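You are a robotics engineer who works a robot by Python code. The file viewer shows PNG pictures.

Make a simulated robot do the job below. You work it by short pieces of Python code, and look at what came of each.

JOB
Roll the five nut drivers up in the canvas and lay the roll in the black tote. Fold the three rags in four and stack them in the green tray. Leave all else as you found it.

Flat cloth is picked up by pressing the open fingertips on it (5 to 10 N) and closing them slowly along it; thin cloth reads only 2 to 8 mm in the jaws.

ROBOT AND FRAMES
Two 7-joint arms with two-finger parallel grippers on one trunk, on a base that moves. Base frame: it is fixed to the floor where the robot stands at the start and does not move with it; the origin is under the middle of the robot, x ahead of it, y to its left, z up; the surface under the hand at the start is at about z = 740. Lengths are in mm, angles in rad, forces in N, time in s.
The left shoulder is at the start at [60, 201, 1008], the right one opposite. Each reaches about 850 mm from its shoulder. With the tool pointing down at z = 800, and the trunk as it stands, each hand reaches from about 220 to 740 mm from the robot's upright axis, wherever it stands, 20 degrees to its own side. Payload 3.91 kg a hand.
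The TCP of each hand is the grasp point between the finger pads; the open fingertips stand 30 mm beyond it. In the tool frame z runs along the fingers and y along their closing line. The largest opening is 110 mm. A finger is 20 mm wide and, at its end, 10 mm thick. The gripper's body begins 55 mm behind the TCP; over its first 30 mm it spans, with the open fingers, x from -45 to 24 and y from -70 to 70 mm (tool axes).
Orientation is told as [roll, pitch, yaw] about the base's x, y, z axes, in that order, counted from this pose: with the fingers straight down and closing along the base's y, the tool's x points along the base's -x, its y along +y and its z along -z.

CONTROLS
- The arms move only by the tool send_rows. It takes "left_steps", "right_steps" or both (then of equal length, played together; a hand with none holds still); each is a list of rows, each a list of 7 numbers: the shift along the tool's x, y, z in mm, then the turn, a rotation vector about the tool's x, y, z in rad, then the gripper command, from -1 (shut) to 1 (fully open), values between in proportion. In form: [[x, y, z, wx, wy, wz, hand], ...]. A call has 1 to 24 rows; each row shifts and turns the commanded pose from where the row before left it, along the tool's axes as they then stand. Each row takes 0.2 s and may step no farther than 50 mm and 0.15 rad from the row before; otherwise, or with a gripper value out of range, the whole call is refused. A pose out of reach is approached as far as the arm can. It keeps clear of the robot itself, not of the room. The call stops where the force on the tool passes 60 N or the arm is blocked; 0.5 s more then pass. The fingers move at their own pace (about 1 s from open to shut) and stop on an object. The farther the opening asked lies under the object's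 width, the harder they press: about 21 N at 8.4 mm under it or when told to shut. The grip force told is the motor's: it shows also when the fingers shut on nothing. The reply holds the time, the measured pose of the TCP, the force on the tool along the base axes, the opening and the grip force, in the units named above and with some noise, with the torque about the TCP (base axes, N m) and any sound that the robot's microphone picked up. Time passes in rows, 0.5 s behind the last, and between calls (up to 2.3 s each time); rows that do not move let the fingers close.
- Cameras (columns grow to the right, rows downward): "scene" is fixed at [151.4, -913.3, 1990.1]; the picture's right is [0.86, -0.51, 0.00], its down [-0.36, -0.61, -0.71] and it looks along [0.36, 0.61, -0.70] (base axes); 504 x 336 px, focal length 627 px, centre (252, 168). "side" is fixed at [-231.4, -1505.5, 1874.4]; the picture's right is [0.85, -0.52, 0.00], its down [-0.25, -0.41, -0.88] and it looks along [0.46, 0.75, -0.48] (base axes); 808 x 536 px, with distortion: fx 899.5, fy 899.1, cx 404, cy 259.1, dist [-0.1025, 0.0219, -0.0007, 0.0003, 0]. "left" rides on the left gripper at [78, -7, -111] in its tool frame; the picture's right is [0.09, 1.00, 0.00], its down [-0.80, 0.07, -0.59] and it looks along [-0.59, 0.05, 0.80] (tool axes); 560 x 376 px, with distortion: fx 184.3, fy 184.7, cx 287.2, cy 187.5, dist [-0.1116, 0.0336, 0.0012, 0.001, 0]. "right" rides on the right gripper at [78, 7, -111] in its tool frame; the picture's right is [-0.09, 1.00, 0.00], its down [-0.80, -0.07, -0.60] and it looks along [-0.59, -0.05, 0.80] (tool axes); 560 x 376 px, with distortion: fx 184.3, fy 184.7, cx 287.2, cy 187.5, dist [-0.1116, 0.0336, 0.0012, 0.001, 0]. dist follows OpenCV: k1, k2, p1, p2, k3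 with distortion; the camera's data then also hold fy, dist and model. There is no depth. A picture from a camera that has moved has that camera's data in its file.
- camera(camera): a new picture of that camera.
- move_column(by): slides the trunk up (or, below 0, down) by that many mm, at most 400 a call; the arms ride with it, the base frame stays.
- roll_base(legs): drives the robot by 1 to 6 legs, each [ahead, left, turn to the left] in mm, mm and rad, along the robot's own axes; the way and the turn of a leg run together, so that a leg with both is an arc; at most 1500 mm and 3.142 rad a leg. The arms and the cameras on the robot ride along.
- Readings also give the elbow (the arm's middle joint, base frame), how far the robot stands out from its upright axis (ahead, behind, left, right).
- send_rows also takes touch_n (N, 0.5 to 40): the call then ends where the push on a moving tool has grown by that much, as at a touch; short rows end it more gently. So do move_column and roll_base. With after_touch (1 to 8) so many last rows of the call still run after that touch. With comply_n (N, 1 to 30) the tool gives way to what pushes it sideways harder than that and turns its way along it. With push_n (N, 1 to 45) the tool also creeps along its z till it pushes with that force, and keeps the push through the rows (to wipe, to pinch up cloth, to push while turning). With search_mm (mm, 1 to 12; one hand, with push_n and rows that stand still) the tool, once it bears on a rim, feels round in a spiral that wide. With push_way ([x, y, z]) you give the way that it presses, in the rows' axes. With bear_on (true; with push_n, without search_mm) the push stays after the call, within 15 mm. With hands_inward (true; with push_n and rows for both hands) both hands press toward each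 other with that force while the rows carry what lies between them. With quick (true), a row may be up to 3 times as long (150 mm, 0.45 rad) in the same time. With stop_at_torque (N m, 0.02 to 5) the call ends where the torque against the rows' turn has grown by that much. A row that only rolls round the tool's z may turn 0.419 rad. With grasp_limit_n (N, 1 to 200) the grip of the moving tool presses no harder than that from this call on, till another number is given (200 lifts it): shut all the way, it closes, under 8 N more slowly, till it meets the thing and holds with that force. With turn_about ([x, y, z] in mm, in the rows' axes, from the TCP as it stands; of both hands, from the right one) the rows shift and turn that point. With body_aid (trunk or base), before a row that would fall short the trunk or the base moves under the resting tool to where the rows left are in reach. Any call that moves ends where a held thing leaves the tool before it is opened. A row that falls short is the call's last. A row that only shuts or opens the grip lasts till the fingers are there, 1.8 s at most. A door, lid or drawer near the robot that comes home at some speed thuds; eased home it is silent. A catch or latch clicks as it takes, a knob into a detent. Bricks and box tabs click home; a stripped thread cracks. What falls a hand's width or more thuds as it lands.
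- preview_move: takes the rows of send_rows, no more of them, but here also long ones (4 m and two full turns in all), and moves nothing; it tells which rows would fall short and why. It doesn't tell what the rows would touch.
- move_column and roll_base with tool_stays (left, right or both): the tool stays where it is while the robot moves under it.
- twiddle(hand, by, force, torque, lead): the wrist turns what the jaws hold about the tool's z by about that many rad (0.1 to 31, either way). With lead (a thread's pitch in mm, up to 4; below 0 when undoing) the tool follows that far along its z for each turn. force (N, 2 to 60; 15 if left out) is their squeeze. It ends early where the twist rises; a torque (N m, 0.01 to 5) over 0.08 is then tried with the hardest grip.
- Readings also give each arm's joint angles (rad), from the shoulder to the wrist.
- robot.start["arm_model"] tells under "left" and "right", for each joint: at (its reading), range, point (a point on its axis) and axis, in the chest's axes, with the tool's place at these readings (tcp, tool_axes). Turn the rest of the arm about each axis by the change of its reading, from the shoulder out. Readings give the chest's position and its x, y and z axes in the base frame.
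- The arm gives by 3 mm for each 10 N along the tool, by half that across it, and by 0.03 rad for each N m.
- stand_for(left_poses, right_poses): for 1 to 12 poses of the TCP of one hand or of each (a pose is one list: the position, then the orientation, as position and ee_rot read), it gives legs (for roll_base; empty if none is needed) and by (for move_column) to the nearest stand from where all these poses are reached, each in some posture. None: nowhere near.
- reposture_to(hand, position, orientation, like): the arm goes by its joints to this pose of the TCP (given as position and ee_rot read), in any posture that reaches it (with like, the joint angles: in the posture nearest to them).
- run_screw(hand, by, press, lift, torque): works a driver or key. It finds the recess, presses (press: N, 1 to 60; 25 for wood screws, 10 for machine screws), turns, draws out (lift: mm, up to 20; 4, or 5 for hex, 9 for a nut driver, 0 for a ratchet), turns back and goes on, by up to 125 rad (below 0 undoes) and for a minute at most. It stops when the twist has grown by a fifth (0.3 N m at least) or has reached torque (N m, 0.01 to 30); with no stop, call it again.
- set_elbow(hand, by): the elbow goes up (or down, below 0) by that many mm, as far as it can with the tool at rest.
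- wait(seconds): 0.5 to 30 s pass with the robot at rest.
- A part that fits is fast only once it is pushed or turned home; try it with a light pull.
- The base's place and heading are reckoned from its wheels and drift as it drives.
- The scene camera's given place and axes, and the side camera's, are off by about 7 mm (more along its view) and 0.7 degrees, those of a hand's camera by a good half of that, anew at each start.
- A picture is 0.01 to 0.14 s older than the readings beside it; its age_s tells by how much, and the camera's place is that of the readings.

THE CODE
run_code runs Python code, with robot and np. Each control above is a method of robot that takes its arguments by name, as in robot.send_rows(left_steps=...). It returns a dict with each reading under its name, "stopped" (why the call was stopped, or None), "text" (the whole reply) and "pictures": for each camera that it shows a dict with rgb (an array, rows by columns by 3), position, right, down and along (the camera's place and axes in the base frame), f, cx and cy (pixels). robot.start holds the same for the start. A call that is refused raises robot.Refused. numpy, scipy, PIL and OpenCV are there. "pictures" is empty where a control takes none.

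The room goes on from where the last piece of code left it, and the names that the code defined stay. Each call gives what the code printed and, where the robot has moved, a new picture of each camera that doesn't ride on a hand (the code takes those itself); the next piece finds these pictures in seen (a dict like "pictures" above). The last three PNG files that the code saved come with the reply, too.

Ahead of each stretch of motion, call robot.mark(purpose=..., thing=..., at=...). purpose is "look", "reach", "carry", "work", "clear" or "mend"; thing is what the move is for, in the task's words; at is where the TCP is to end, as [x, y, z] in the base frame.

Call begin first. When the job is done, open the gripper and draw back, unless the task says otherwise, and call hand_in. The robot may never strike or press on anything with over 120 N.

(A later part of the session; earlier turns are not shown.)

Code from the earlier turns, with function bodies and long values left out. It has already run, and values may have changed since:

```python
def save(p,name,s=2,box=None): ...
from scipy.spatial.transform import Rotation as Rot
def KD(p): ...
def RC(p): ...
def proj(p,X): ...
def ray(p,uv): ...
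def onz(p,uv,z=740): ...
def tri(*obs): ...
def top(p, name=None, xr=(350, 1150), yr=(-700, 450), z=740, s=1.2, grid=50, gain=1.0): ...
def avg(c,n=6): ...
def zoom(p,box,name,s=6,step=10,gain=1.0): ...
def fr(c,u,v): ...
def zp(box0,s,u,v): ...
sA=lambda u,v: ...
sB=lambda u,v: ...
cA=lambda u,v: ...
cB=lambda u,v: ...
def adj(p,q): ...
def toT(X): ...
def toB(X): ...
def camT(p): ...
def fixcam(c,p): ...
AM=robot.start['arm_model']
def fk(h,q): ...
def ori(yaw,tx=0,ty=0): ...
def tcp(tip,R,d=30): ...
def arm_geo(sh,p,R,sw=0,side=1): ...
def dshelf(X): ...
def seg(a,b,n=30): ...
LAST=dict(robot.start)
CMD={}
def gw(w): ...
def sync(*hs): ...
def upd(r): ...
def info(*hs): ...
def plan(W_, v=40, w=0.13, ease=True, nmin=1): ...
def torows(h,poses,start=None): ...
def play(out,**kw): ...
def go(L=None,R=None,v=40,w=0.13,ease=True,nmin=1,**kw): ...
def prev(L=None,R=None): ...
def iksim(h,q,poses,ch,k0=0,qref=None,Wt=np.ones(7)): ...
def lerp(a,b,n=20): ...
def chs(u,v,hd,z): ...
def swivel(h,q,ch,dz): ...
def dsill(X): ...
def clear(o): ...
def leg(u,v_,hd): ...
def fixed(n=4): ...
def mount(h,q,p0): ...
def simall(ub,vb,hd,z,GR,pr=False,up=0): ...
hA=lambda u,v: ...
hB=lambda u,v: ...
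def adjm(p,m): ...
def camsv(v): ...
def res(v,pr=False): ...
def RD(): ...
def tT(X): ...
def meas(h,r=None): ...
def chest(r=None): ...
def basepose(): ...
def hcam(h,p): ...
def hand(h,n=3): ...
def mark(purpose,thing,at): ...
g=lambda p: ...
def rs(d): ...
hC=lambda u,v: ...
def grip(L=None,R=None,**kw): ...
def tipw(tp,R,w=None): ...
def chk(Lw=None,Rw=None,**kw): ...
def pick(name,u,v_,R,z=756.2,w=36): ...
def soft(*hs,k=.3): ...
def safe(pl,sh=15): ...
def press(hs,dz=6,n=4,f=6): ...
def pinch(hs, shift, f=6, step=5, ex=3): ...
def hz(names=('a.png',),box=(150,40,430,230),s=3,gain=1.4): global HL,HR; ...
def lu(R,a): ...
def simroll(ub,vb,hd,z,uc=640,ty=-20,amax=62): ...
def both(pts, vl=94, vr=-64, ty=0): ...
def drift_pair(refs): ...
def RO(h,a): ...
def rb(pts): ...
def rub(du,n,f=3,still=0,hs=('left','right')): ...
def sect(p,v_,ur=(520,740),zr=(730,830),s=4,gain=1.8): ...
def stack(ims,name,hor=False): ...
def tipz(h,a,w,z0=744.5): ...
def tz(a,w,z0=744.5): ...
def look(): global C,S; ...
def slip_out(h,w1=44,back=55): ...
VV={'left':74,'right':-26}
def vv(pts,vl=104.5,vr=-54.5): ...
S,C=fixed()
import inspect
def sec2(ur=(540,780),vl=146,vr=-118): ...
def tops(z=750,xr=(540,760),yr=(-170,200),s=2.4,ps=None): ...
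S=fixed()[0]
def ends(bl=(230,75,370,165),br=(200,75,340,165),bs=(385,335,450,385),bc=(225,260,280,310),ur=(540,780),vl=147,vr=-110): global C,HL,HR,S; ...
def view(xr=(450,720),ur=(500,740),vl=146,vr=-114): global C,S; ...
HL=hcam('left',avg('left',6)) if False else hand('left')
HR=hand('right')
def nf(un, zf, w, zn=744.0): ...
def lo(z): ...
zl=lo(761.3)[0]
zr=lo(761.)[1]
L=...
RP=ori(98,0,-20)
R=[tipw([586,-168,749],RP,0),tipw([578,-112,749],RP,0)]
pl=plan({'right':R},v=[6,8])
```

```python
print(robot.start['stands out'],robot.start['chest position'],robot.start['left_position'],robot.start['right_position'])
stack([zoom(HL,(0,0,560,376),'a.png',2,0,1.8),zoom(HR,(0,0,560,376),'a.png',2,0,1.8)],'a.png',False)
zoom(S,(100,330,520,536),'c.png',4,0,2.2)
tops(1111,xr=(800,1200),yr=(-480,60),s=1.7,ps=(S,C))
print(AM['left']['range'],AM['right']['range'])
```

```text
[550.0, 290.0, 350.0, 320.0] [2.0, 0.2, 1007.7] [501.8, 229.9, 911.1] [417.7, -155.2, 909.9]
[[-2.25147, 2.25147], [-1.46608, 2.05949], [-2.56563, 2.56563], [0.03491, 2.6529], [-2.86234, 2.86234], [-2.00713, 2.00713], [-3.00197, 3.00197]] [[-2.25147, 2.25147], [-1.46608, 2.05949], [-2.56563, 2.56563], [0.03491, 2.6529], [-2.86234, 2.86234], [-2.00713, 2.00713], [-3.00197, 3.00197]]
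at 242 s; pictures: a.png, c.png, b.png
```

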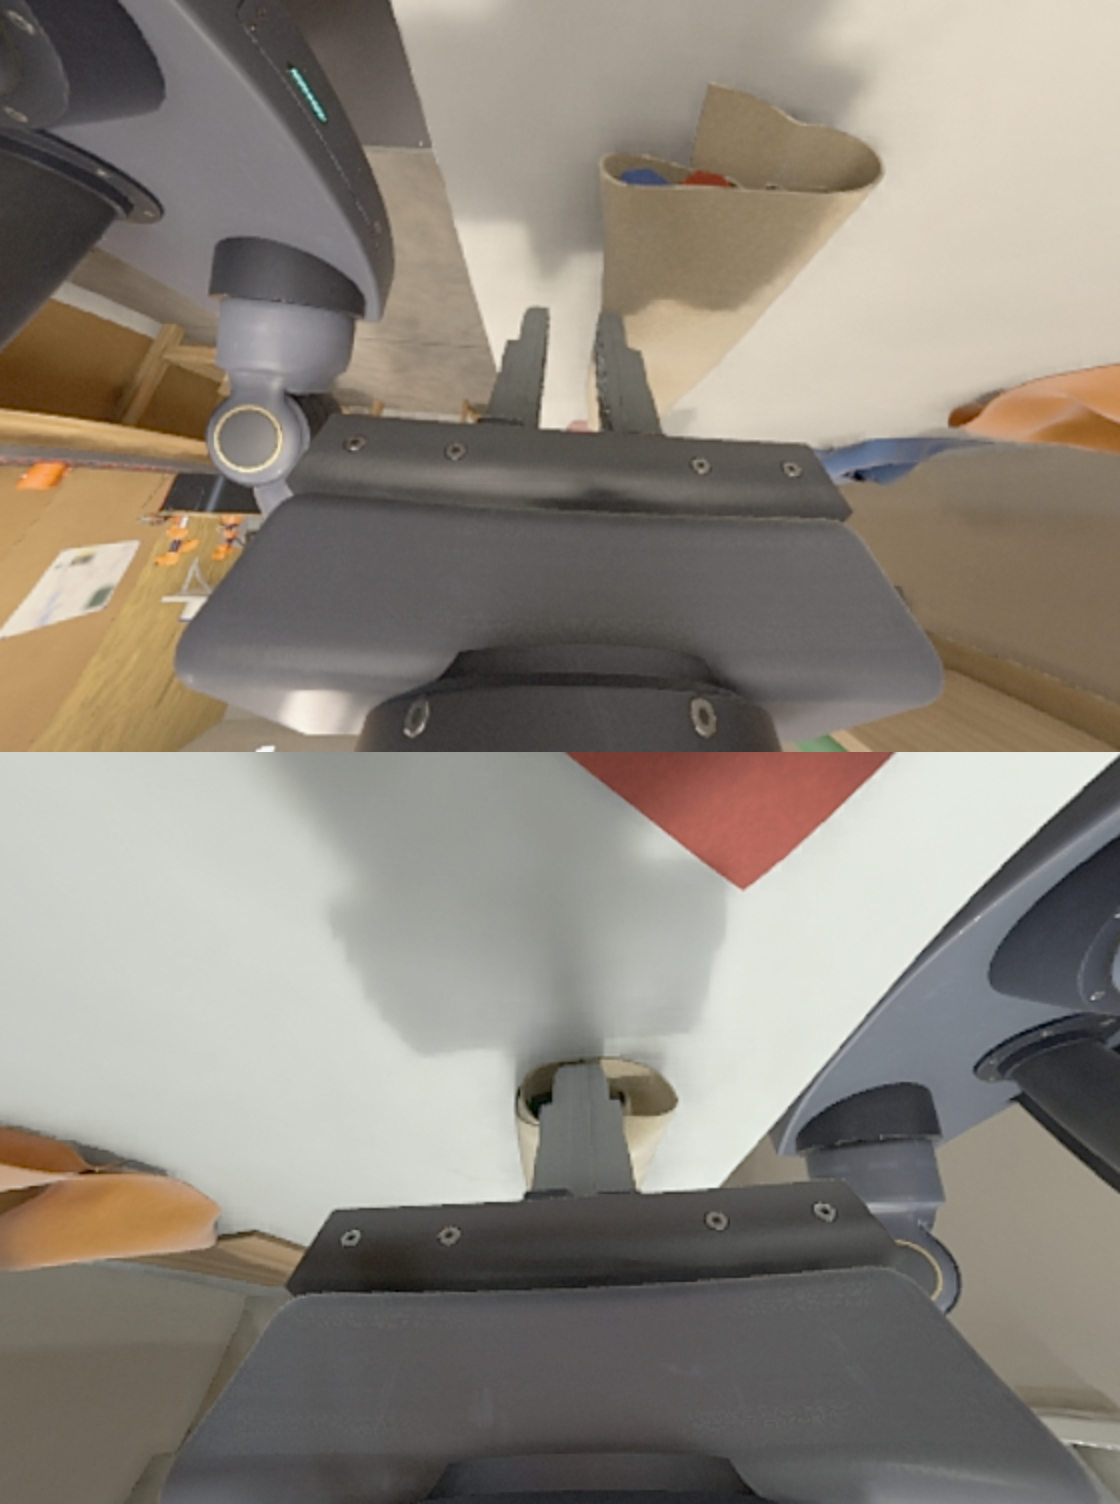

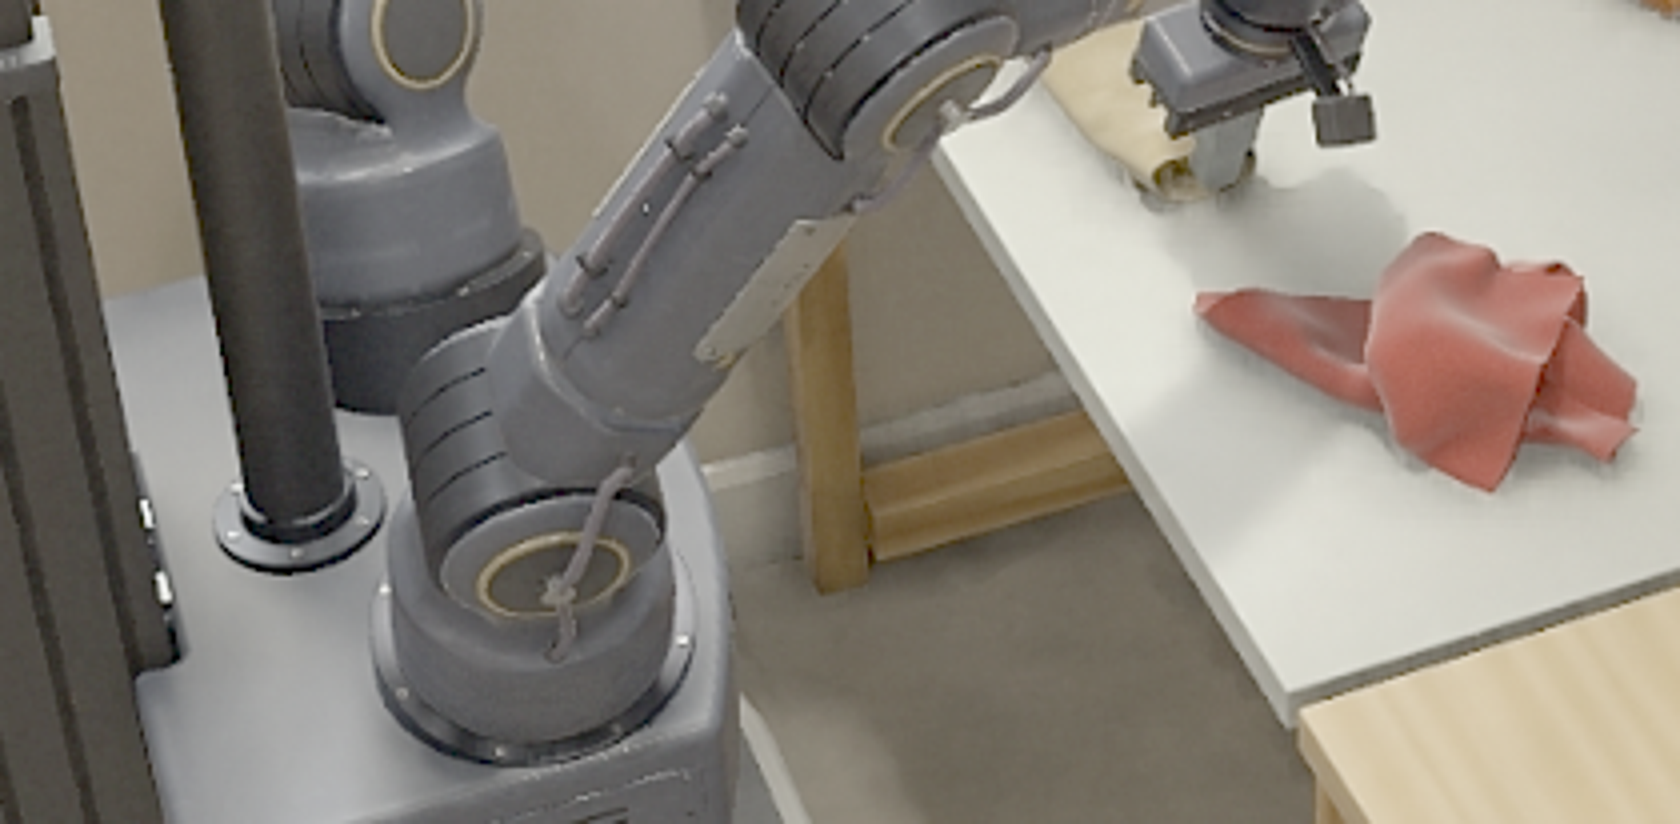

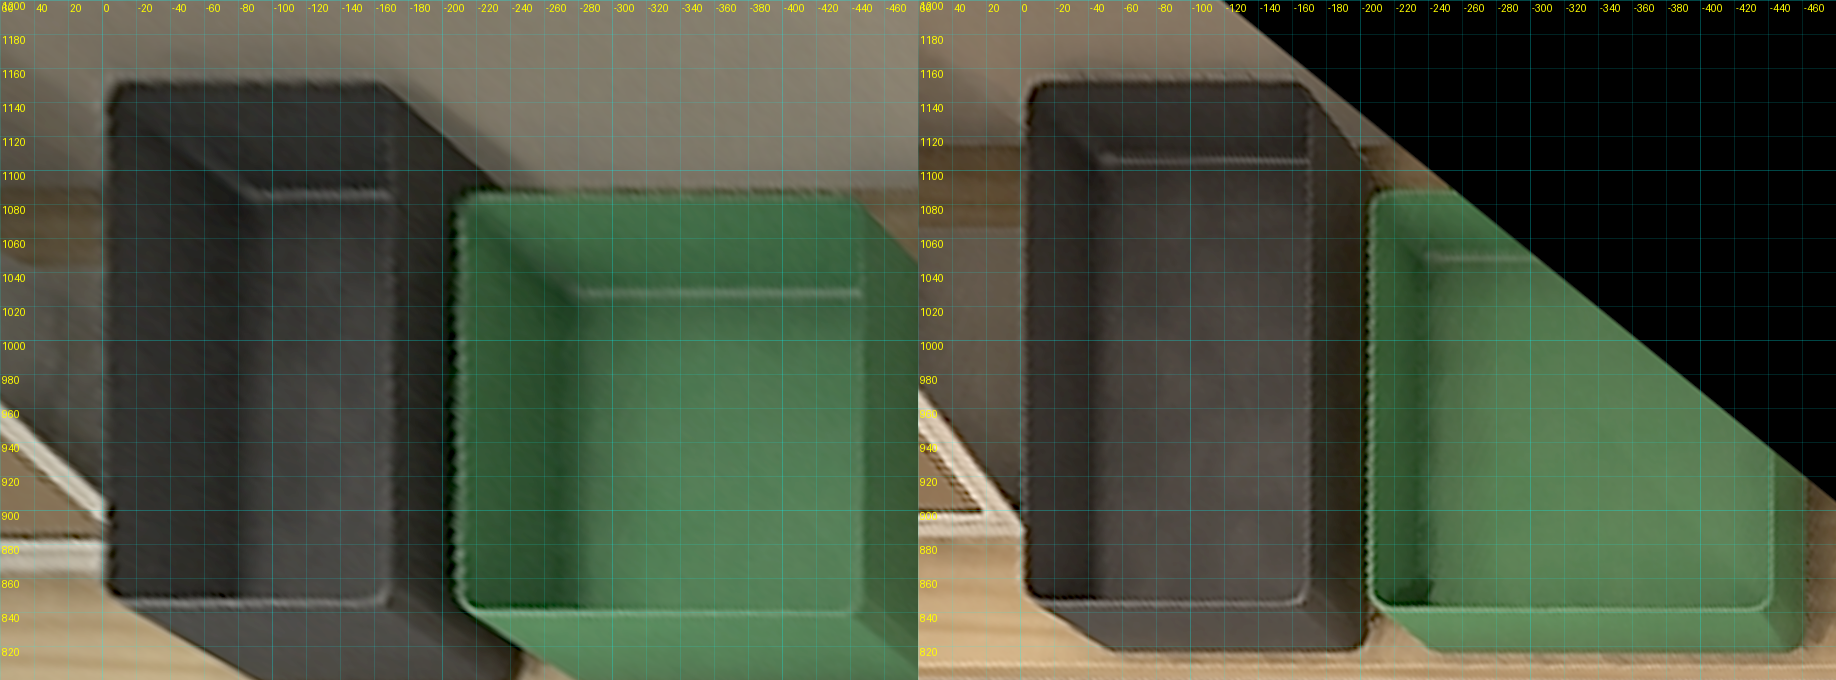

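```python
for z in (150,250,350):print(z,onz(HL,np.array([[215,73.],[183,73.],[197,5]]),z).round(),onz(S,np.array([[287,505.],[303,535]]),z).round())
print('leg',onz(S,np.array([[305,478.],[317,475.]]),0).round())
from scipy.spatial.distance import cdist
def armsep(oL,oR):
    m=1e9
    for a,b in zip(oL,oR):
        A=np.r_[seg(a[1][3],a[1][5]),seg(a[1][5],a[1][6])];B=np.r_[seg(b[1][3],b[1][5]),seg(b[1][5],b[1][6])];m=min(m,cdist(A,B).min())
    return m
def rollpose(c,yaw,lamL,lamR,sL=67,sR=-70,w=None):
    Rz=Rot.from_euler('z',yaw,degrees=True).as_matrix()
    return tipw(np.array(c)+Rz@[0,sL,0],ori(-90+yaw,0,lamL),w),tipw(np.array(c)+Rz@[0,sR,0],ori(90+yaw,0,lamR),w)
def simcarry(ub,vb,hd,lamL,lamR,zc=1165,pr=True):
    c0=chest();res={}
    g=rollpose([565,18,746],4,lamL,lamR);up=rollpose([565,18,zc-372],4,lamL,lamR);c1=chs(ub,vb,hd,1146)
    out={}
    Rr=c1[1]@c0[1].T;cs=Rr@(np.array([565,18,zc-372])-c0[0])+c1[0];y0=4+hd
    way=[rollpose(cs+(np.array([999,-58,zc])-cs)*t,y0+(-90-y0)*min(1,t*1.25),lamL,lamR) for t in np.linspace(0,1,25)]+[rollpose([999,-58-45*t,zc+(1070-zc)*t],-90,lamL,lamR) for t in np.linspace(0,1,8)]
    for i,h in enumerate(('left','right')):
        o=iksim(h,LAST[h+'_joint angles'],lerp(CMD[h],g[i])+lerp(g[i],up[i],4),c0)
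        out[h]=iksim(h,o[-1][0],[w_[i][:2] for w_ in way],c1)
        res[h]=(clear(o),clear(out[h]),round(max(np.linalg.norm(x[1][5]-x[1][1]) for x in out[h])))
    if pr:print(ub,vb,hd,lamL,lamR,'sep',round(armsep(out['left'],out['right'])),cs.round());[print('  ',h,res[h]) for h in res]
    return out,way,c1
for a in [(340,-90,0,15,-25),(340,-70,-10,15,-25),(320,-70,-10,20,-27),(360,-80,-5,12,-25)]:simcarry(*a)
```

```text
150 [[ 208. -319.  150.]
 [  67. -327.  150.]
 [ 215.  -89.  150.]] [[383. 214. 150.]
 [389.  94. 150.]]
250 [[ 251. -243.  250.]
 [ 130. -250.  250.]
 [ 257.  -46.  250.]] [[360. 113. 250.]
 [365.   1. 250.]]
350 [[ 294. -167.  350.]
 [ 194. -173.  350.]
 [ 299.   -3.  350.]] [[336.  13. 350.]
 [340. -93. 350.]]
leg [[503. 452.   0.]
 [540. 450.   0.]]
340 -90 0 15 -25 sep 6 [ 780.  -47. 1166.]
   left ({'shelf': 232, 'elbv': 328, 'sill': 77, 'err': 0, 'elb': [357.0, 255.0, 1055.0], 'q': [-0.14, 0.54, 0.59, 1.49, -0.72, 1.66, -0.66]}, {'shelf': 129, 'elbv': 188, 'sill': 321, 'err': 168, 'elb': [704.0, -23.0, 1210.0], 'q': [-0.45, 1.53, 0.74, 0.03, -1.16, 1.59, -2.9]}, 650)
   right ({'shelf': 217, 'elbv': -329, 'sill': 554, 'err': 0, 'elb': [327.0, -329.0, 1062.0], 'q': [-0.01, 0.44, 0.49, 1.56, -0.12, 1.18, -1.14]}, {'shelf': 179, 'elbv': -249, 'sill': 585, 'err': 0, 'elb': [600.0, -265.0, 1418.0], 'q': [-0.53, 0.76, -0.08, 1.44, -0.63, 0.79, 0.82]}, 541)
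340 -70 -10 15 -25 sep 61 [ 780. -104. 1166.]
   left ({'shelf': 232, 'elbv': 328, 'sill': 77, 'err': 0, 'elb': [357.0, 255.0, 1055.0], 'q': [-0.14, 0.54, 0.59, 1.49, -0.72, 1.66, -0.66]}, {'shelf': 158, 'elbv': 164, 'sill': 316, 'err': 0, 'elb': [746.0, 68.0, 1266.0], 'q': [-0.11, 1.23, 0.7, 0.49, -1.12, 1.45, -2.56]}, 646)
   right ({'shelf': 217, 'elbv': -329, 'sill': 554, 'err': 0, 'elb': [327.0, -329.0, 1062.0], 'q': [-0.01, 0.44, 0.49, 1.56, -0.12, 1.18, -1.14]}, {'shelf': 179, 'elbv': -230, 'sill': 585, 'err': 0, 'elb': [582.0, -250.0, 1403.0], 'q': [-0.62, 0.87, -0.06, 1.31, -0.57, 0.82, 0.7]}, 565)
320 -70 -10 20 -27 sep 59 [ 760. -104. 1166.]
   left ({'shelf': 232, 'elbv': 328, 'sill': 77, 'err': 0, 'elb': [367.0, 242.0, 1053.0], 'q': [-0.19, 0.58, 0.57, 1.47, -0.77, 1.73, -0.63]}, {'shelf': 165, 'elbv': 150, 'sill': 316, 'err': 0, 'elb': [727.0, 70.0, 1264.0], 'q': [-0.11, 1.23, 0.69, 0.5, -1.16, 1.37, -2.54]}, 644)
   right ({'shelf': 217, 'elbv': -333, 'sill': 561, 'err': 0, 'elb': [325.0, -333.0, 1061.0], 'q': [0.02, 0.43, 0.5, 1.57, -0.09, 1.16, -1.17]}, {'shelf': 176, 'elbv': -223, 'sill': 583, 'err': 0, 'elb': [569.0, -243.0, 1396.0], 'q': [-0.62, 0.91, -0.08, 1.25, -0.56, 0.79, 0.68]}, 574)
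360 -80 -5 12 -25 sep 12 [ 802.  -76. 1166.]
   left ({'shelf': 233, 'elbv': 328, 'sill': 77, 'err': 0, 'elb': [351.0, 262.0, 1057.0], 'q': [-0.11, 0.51, 0.6, 1.51, -0.69, 1.62, -0.68]}, {'shelf': 149, 'elbv': 185, 'sill': 318, 'err': 92, 'elb': [751.0, 53.0, 1257.0], 'q': [-0.22, 1.3, 0.72, 0.38, -1.1, 1.53, -2.62]}, 650)
   right ({'shelf': 217, 'elbv': -329, 'sill': 554, 'err': 0, 'elb': [327.0, -329.0, 1062.0], 'q': [-0.01, 0.44, 0.49, 1.56, -0.12, 1.18, -1.14]}, {'shelf': 179, 'elbv': -247, 'sill': 585, 'err': 0, 'elb': [599.0, -263.0, 1420.0], 'q': [-0.6, 0.77, -0.07, 1.46, -0.63, 0.78, 0.81]}, 537)
at 242 s; pictures: none, as the robot has not moved
```

```python
def elbows(sh,wr,n=24):
    d=wr-sh;D=np.linalg.norm(d)
    if D>642:return None
    a=(338**2-312**2+D*D)/(2*D);r=np.sqrt(338**2-a*a);e=d/D;x=np.cross(e,[0,0,1]);x/=np.linalg.norm(x);y=np.cross(x,e)
    return sh+a*e,r,x,y
best=[]
for ub in (300,340,380):
  for vb in range(-160,161,40):
    for hd in (0,-10,-20,-30,-40,-50):
      c,Rc=chs(ub,vb,hd,1146);sL=c+Rc@[58,201,0];sR=c+Rc@[58,-201,0]
      for lamL in (0,10,20):
        for lamR in (0,-10,-20,-27):
          if lamL>-lamR+1:continue
          m=1e9;dm=0
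          for zc,vc in ((1160,-62),(1070,-103)):
            a,b=rollpose([999,vc,zc],-90,lamL,lamR);wL=a[0]-205*a[1][:,2];wR=b[0]-205*b[1][:,2]
            eL=elbows(sL,wL);eR=elbows(sR,wR)
            if eL is None or eR is None:m=-1;break
            EL=eL[0]+eL[1]*(-.7*eL[2]+.7*eL[3]);ER=eR[0]+eR[1]*(.5*eR[2]+.87*eR[3])
            m=min(m,cdist(np.r_[seg(EL,wL),seg(wL,a[0]-80*a[1][:,2])],np.r_[seg(ER,wR),seg(wR,b[0]-80*b[1][:,2])]).min());dm=max(dm,np.linalg.norm(wL-sL),np.linalg.norm(wR-sR))
          if m>0:best.append((round(m),ub,vb,hd,lamL,lamR,round(dm)))
best.sort(reverse=True)
for ub in (300,340,380):
    for hd in (-10,-20,-30,-40):print([b for b in best if b[1]==ub and b[3]==hd][:3])
```

```text
[]
[(69, 300, -40, -20, 20, -27, 637), (68, 300, -80, -20, 20, -27, 626), (64, 300, -120, -20, 20, -27, 638)]
[(87, 300, 0, -30, 20, -27, 629), (85, 300, 40, -30, 20, -27, 632), (84, 300, -40, -30, 20, -27, 639)]
[]
[(75, 340, -40, -10, 20, -27, 635), (75, 340, -80, -10, 20, -27, 623), (71, 340, -120, -10, 20, -27, 613)]
[(93, 340, 0, -20, 20, -27, 616), (92, 340, -40, -20, 20, -27, 602), (91, 340, 40, -20, 20, -27, 632)]
[(106, 340, 40, -30, 20, -27, 599), (106, 340, 0, -30, 10, -27, 622), (105, 340, 80, -30, 20, -27, 617)]
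[(121, 340, 80, -40, 10, -27, 622), (121, 340, 40, -40, 10, -27, 615), (118, 340, 0, -40, 10, -27, 622)]
[(97, 380, 0, -10, 20, -27, 616), (97, 380, -40, -10, 20, -27, 601), (95, 380, 40, -10, 20, -27, 633)]
[(115, 380, 0, -20, 10, -27, 619), (114, 380, -40, -20, 10, -27, 606), (112, 380, 40, -20, 10, -27, 635)]
[(131, 380, 40, -30, 10, -27, 603), (130, 380, 80, -30, 10, -27, 620), (129, 380, 0, -30, 10, -27, 588)]
[(143, 380, 80, -40, 0, -27, 624), (143, 380, 40, -40, 0, -27, 608), (142, 380, 80, -40, 10, -27, 589)]
at 242 s; pictures: none, as the robot has not moved
```

```python
def simcarry(ub,vb,hd,lamL,lamR,zc=1162):
    c0=chest();res={}
    g=rollpose([566,18,746],3.5,lamL,lamR);up=rollpose([566,18,zc-372],3.5,lamL,lamR);c1=chs(ub,vb,hd,1146)
    out={}
    Rr=c1[1]@c0[1].T;cs=Rr@(np.array([566,18,zc-372])-c0[0])+c1[0];y0=3.5+hd
    way=[rollpose(cs+(np.array([999,-60,zc])-cs)*t,y0+(-90-y0)*min(1,t*1.25),lamL,lamR) for t in np.linspace(0,1,25)]+[rollpose([999,-60-42*t,zc+(1070-zc)*t],-90,lamL,lamR) for t in np.linspace(0,1,8)]
    for i,h in enumerate(('left','right')):
        o=iksim(h,LAST[h+'_joint angles'],lerp(CMD[h],g[i])+lerp(g[i],up[i],4),c0)
        out[h]=iksim(h,o[-1][0],[w_[i][:2] for w_ in way],c1)
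        res[h]=(clear(o),clear(out[h]),round(max(np.linalg.norm(x[1][5]-x[1][1]) for x in out[h])))
    print(ub,vb,hd,lamL,lamR,'sep',round(armsep(out['left'],out['right'])),cs.round());[print('  ',h,res[h]) for h in res]
    return out,way,c1,g
out,way,c1,g=simcarry(370,40,-33,10,-27)
c0=chest()
def back(ps): return (c0[1]@c1[1].T@(ps[0]-c1[0])+c0[0],c0[1]@c1[1].T@ps[1])
idx=[0,4,8,12,16,20,24,28,32]
r=prev([(g[0][0]+[0,0,40],g[0][1])]+[back(way[i][0]) for i in idx],[(g[1][0]+[0,0,40],g[1][1])]+[back(way[i][1]) for i in idx])
```

```text
370 40 -33 10 -27 sep 133 [ 763. -164. 1163.]
   left ({'shelf': 232, 'elbv': 328, 'sill': 77, 'err': 0, 'elb': [349.0, 267.0, 1057.0], 'q': [-0.08, 0.5, 0.61, 1.52, -0.67, 1.59, -0.7]}, {'shelf': 184, 'elbv': 174, 'sill': 264, 'err': 0, 'elb': [823.0, 135.0, 1310.0], 'q': [0.23, 0.95, 0.65, 0.88, -0.99, 1.43, -2.27]}, 602)
   right ({'shelf': 217, 'elbv': -333, 'sill': 561, 'err': 0, 'elb': [326.0, -333.0, 1061.0], 'q': [0.02, 0.43, 0.49, 1.58, -0.09, 1.15, -1.16]}, {'shelf': 176, 'elbv': -165, 'sill': 579, 'err': 0, 'elb': [543.0, -188.0, 1390.0], 'q': [-0.72, 0.97, 0.02, 1.22, -0.49, 0.76, 0.41]}, 568)
every row is in reach
at 242 s; pictures: scene, side
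```

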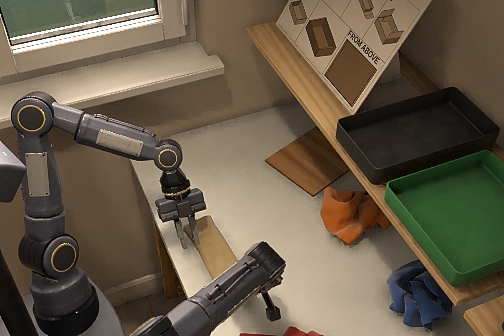

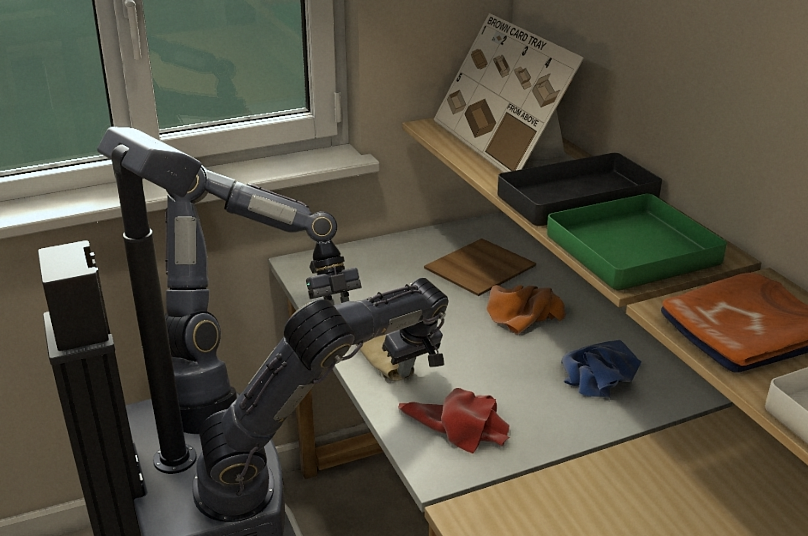

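```python
def rp(c,yaw,w,dzR=2.6):
    a,b=rollpose(c,yaw,10,-27,w=w);return a,(b[0]+[0,0,dzR],b[1],b[2])
a,b=rp([566,18,782],3.5,100)
mark('reach','roll',list(b[0]-[0,0,36]))
L=[tipw([512,68,782],RO('left',0),24),tipw([535,76,790],ori(-88,0,-12),60),a]
R=[tipw([579,-126,756],RP,0),tipw([577,-112,792],ori(96,0,-23),40),b]
pl=plan({'left':L,'right':R},v=[10,16,18]);safe(pl);play(pl);soft();info()
view(xr=(450,720),ur=(460,700),vl=135,vr=-112)
```

```text
left 9 {'shelf': 233, 'elbv': 327, 'sill': 78, 'err': 0, 'elb': [354.0, 272.0, 1052.0], 'q': [-0.04, 0.52, 0.66, 1.54, -0.7, 1.58, -0.68]}
right 9 {'shelf': 211, 'elbv': -333, 'sill': 561, 'err': 0, 'elb': [327.0, -333.0, 1061.0], 'q': [0.02, 0.44, 0.49, 1.59, -0.09, 1.14, -1.17]}
left tcp [561.6  80.2 810.5] tip [561.4  85.4 781. ] err [0. 0. 0.] 0.1 F [-0.1  0.3 -0.6] w 100.3 gf 0.0 elb [ 352.  273. 1052.] q [-0.03  0.52  0.68  1.55 -0.7   1.58 -0.67]
right tcp [571.6 -65.5 812.3] tip [570.9 -52.  785.5] err [0. 0. 0.] 0.2 F [ 0.3 -0.3  0.3] w 100.1 gf 0.1 elb [ 325. -334. 1062.] q [ 0.02  0.43  0.49  1.6  -0.09  1.13 -1.17]
t 245.1 stopped None {}
at 245 s; pictures: scene, side, a.png, c.png, b.png
```

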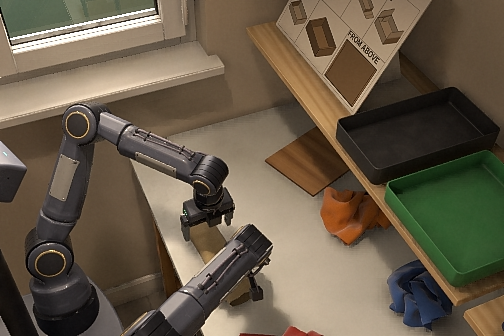

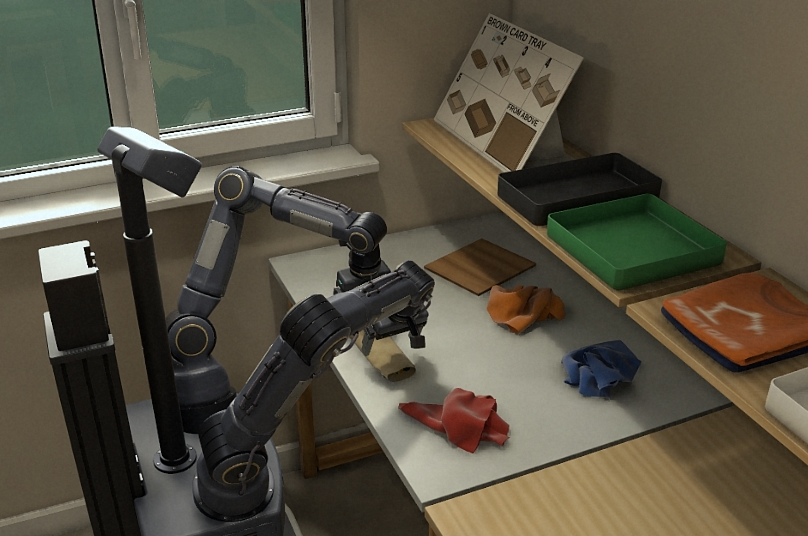

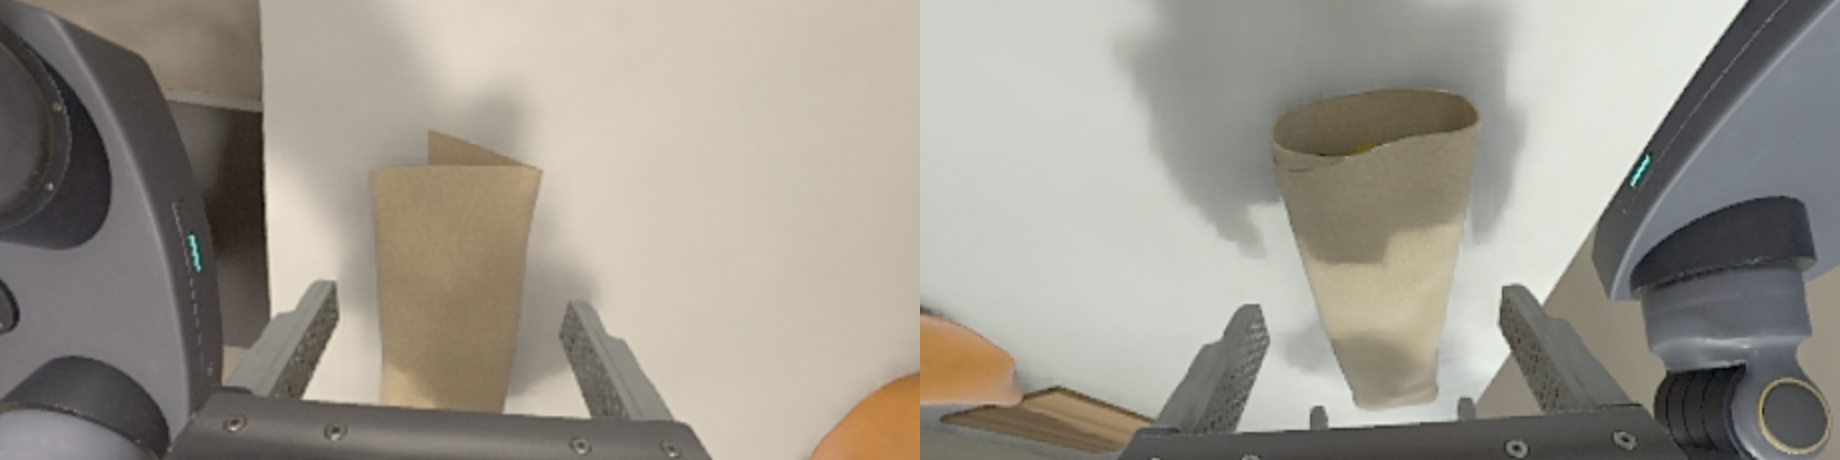

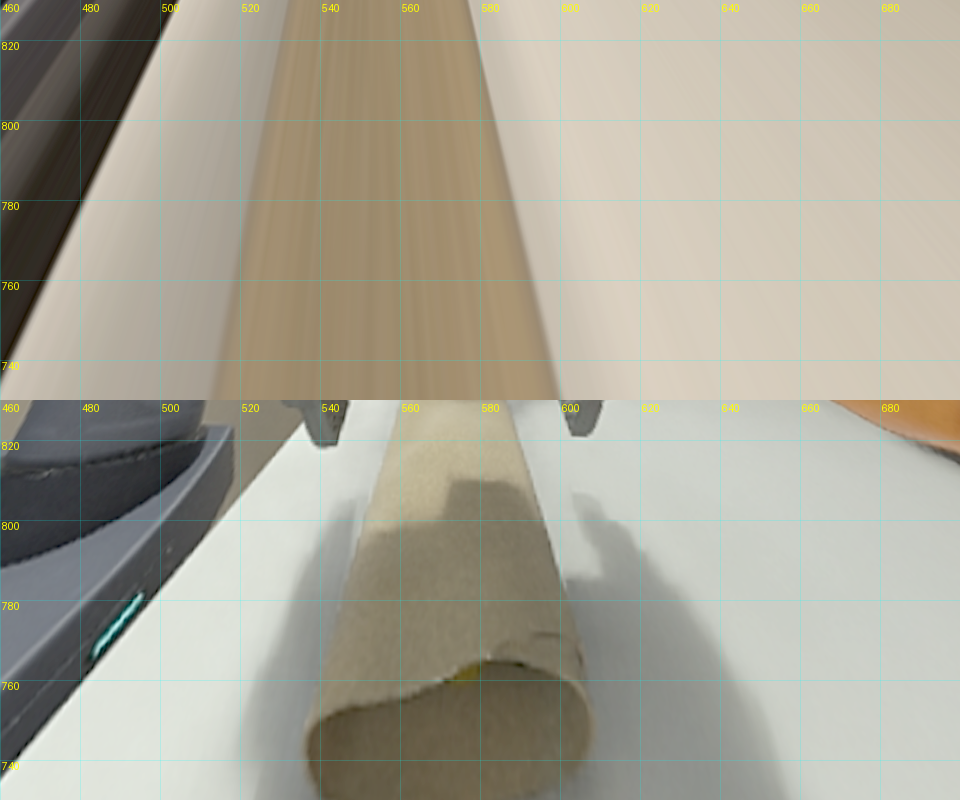

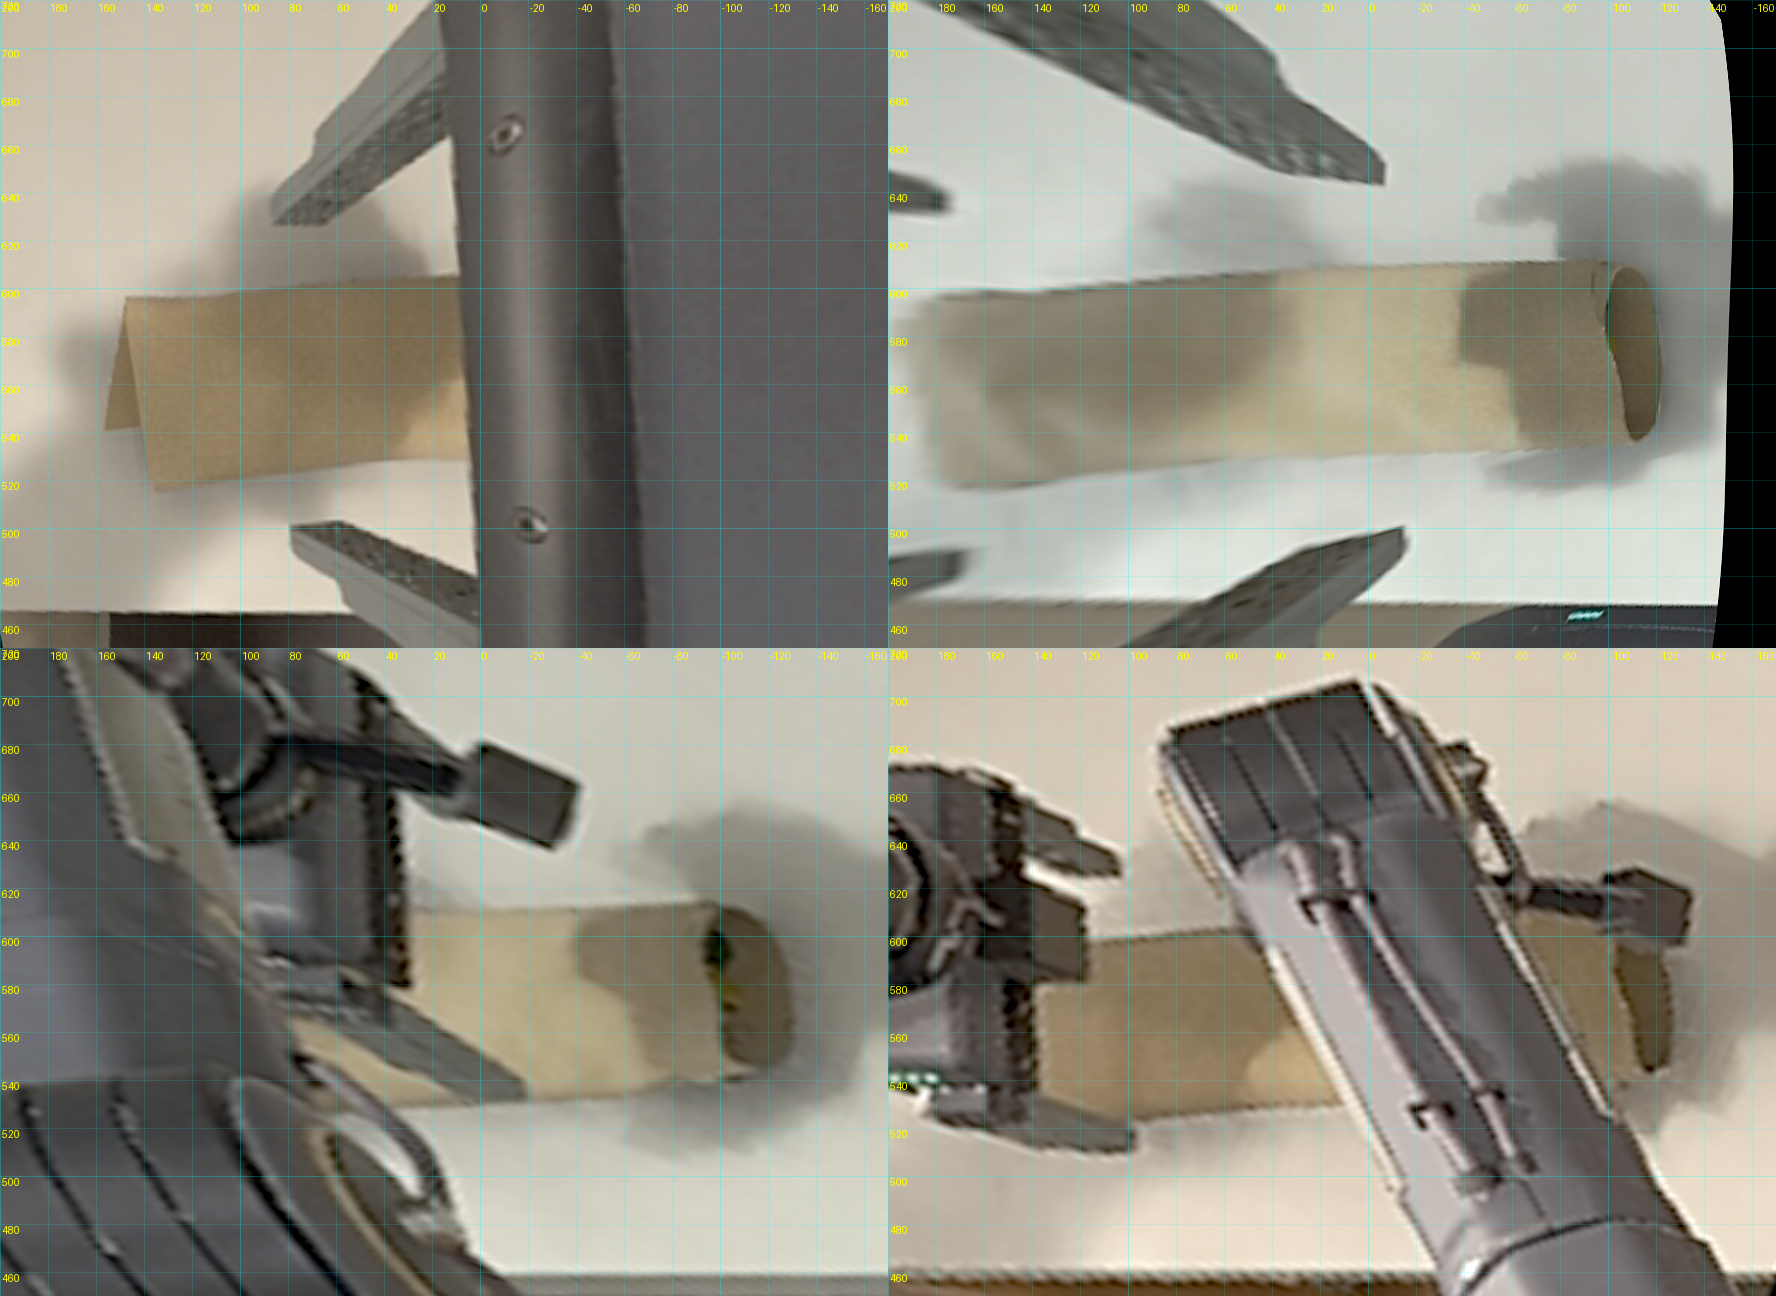

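```python
a,b=rp([566,18,744.4],3.5,92);pl=plan({'left':[a],'right':[b]},v=12);play(pl)
a,b=rp([566,18,744.6],3.5,39);pl=plan({'left':[a],'right':[b]},v=40,nmin=9,ease=False);pl={h:pl[h]+[pl[h][-1]]*2 for h in pl};play(pl);info()
view(xr=(450,720),ur=(460,700),vl=135,vr=-112)
```

```text
left tcp [562.7  79.6 774.3] tip [562.3  84.7 744.8] err [ 0.5 -0.1  0.2] 0.1 F [0.4 0.2 0. ] w 41.6 gf 6.9 elb [ 363.  273. 1046.] q [-0.02  0.55  0.65  1.62 -0.73  1.49 -0.64]
right tcp [571.1 -66.2 773.3] tip [570.3 -52.5 746.6] err [-0.  -0.7 -0.6] 0.3 F [ 0.1 -0.3  0.3] w 41.6 gf 6.0 elb [ 336. -336. 1056.] q [ 0.04  0.47  0.48  1.68 -0.1   1.02 -1.2 ]
t 250.9 stopped None {}
at 251 s; pictures: scene, side, a.png, c.png, b.png
```

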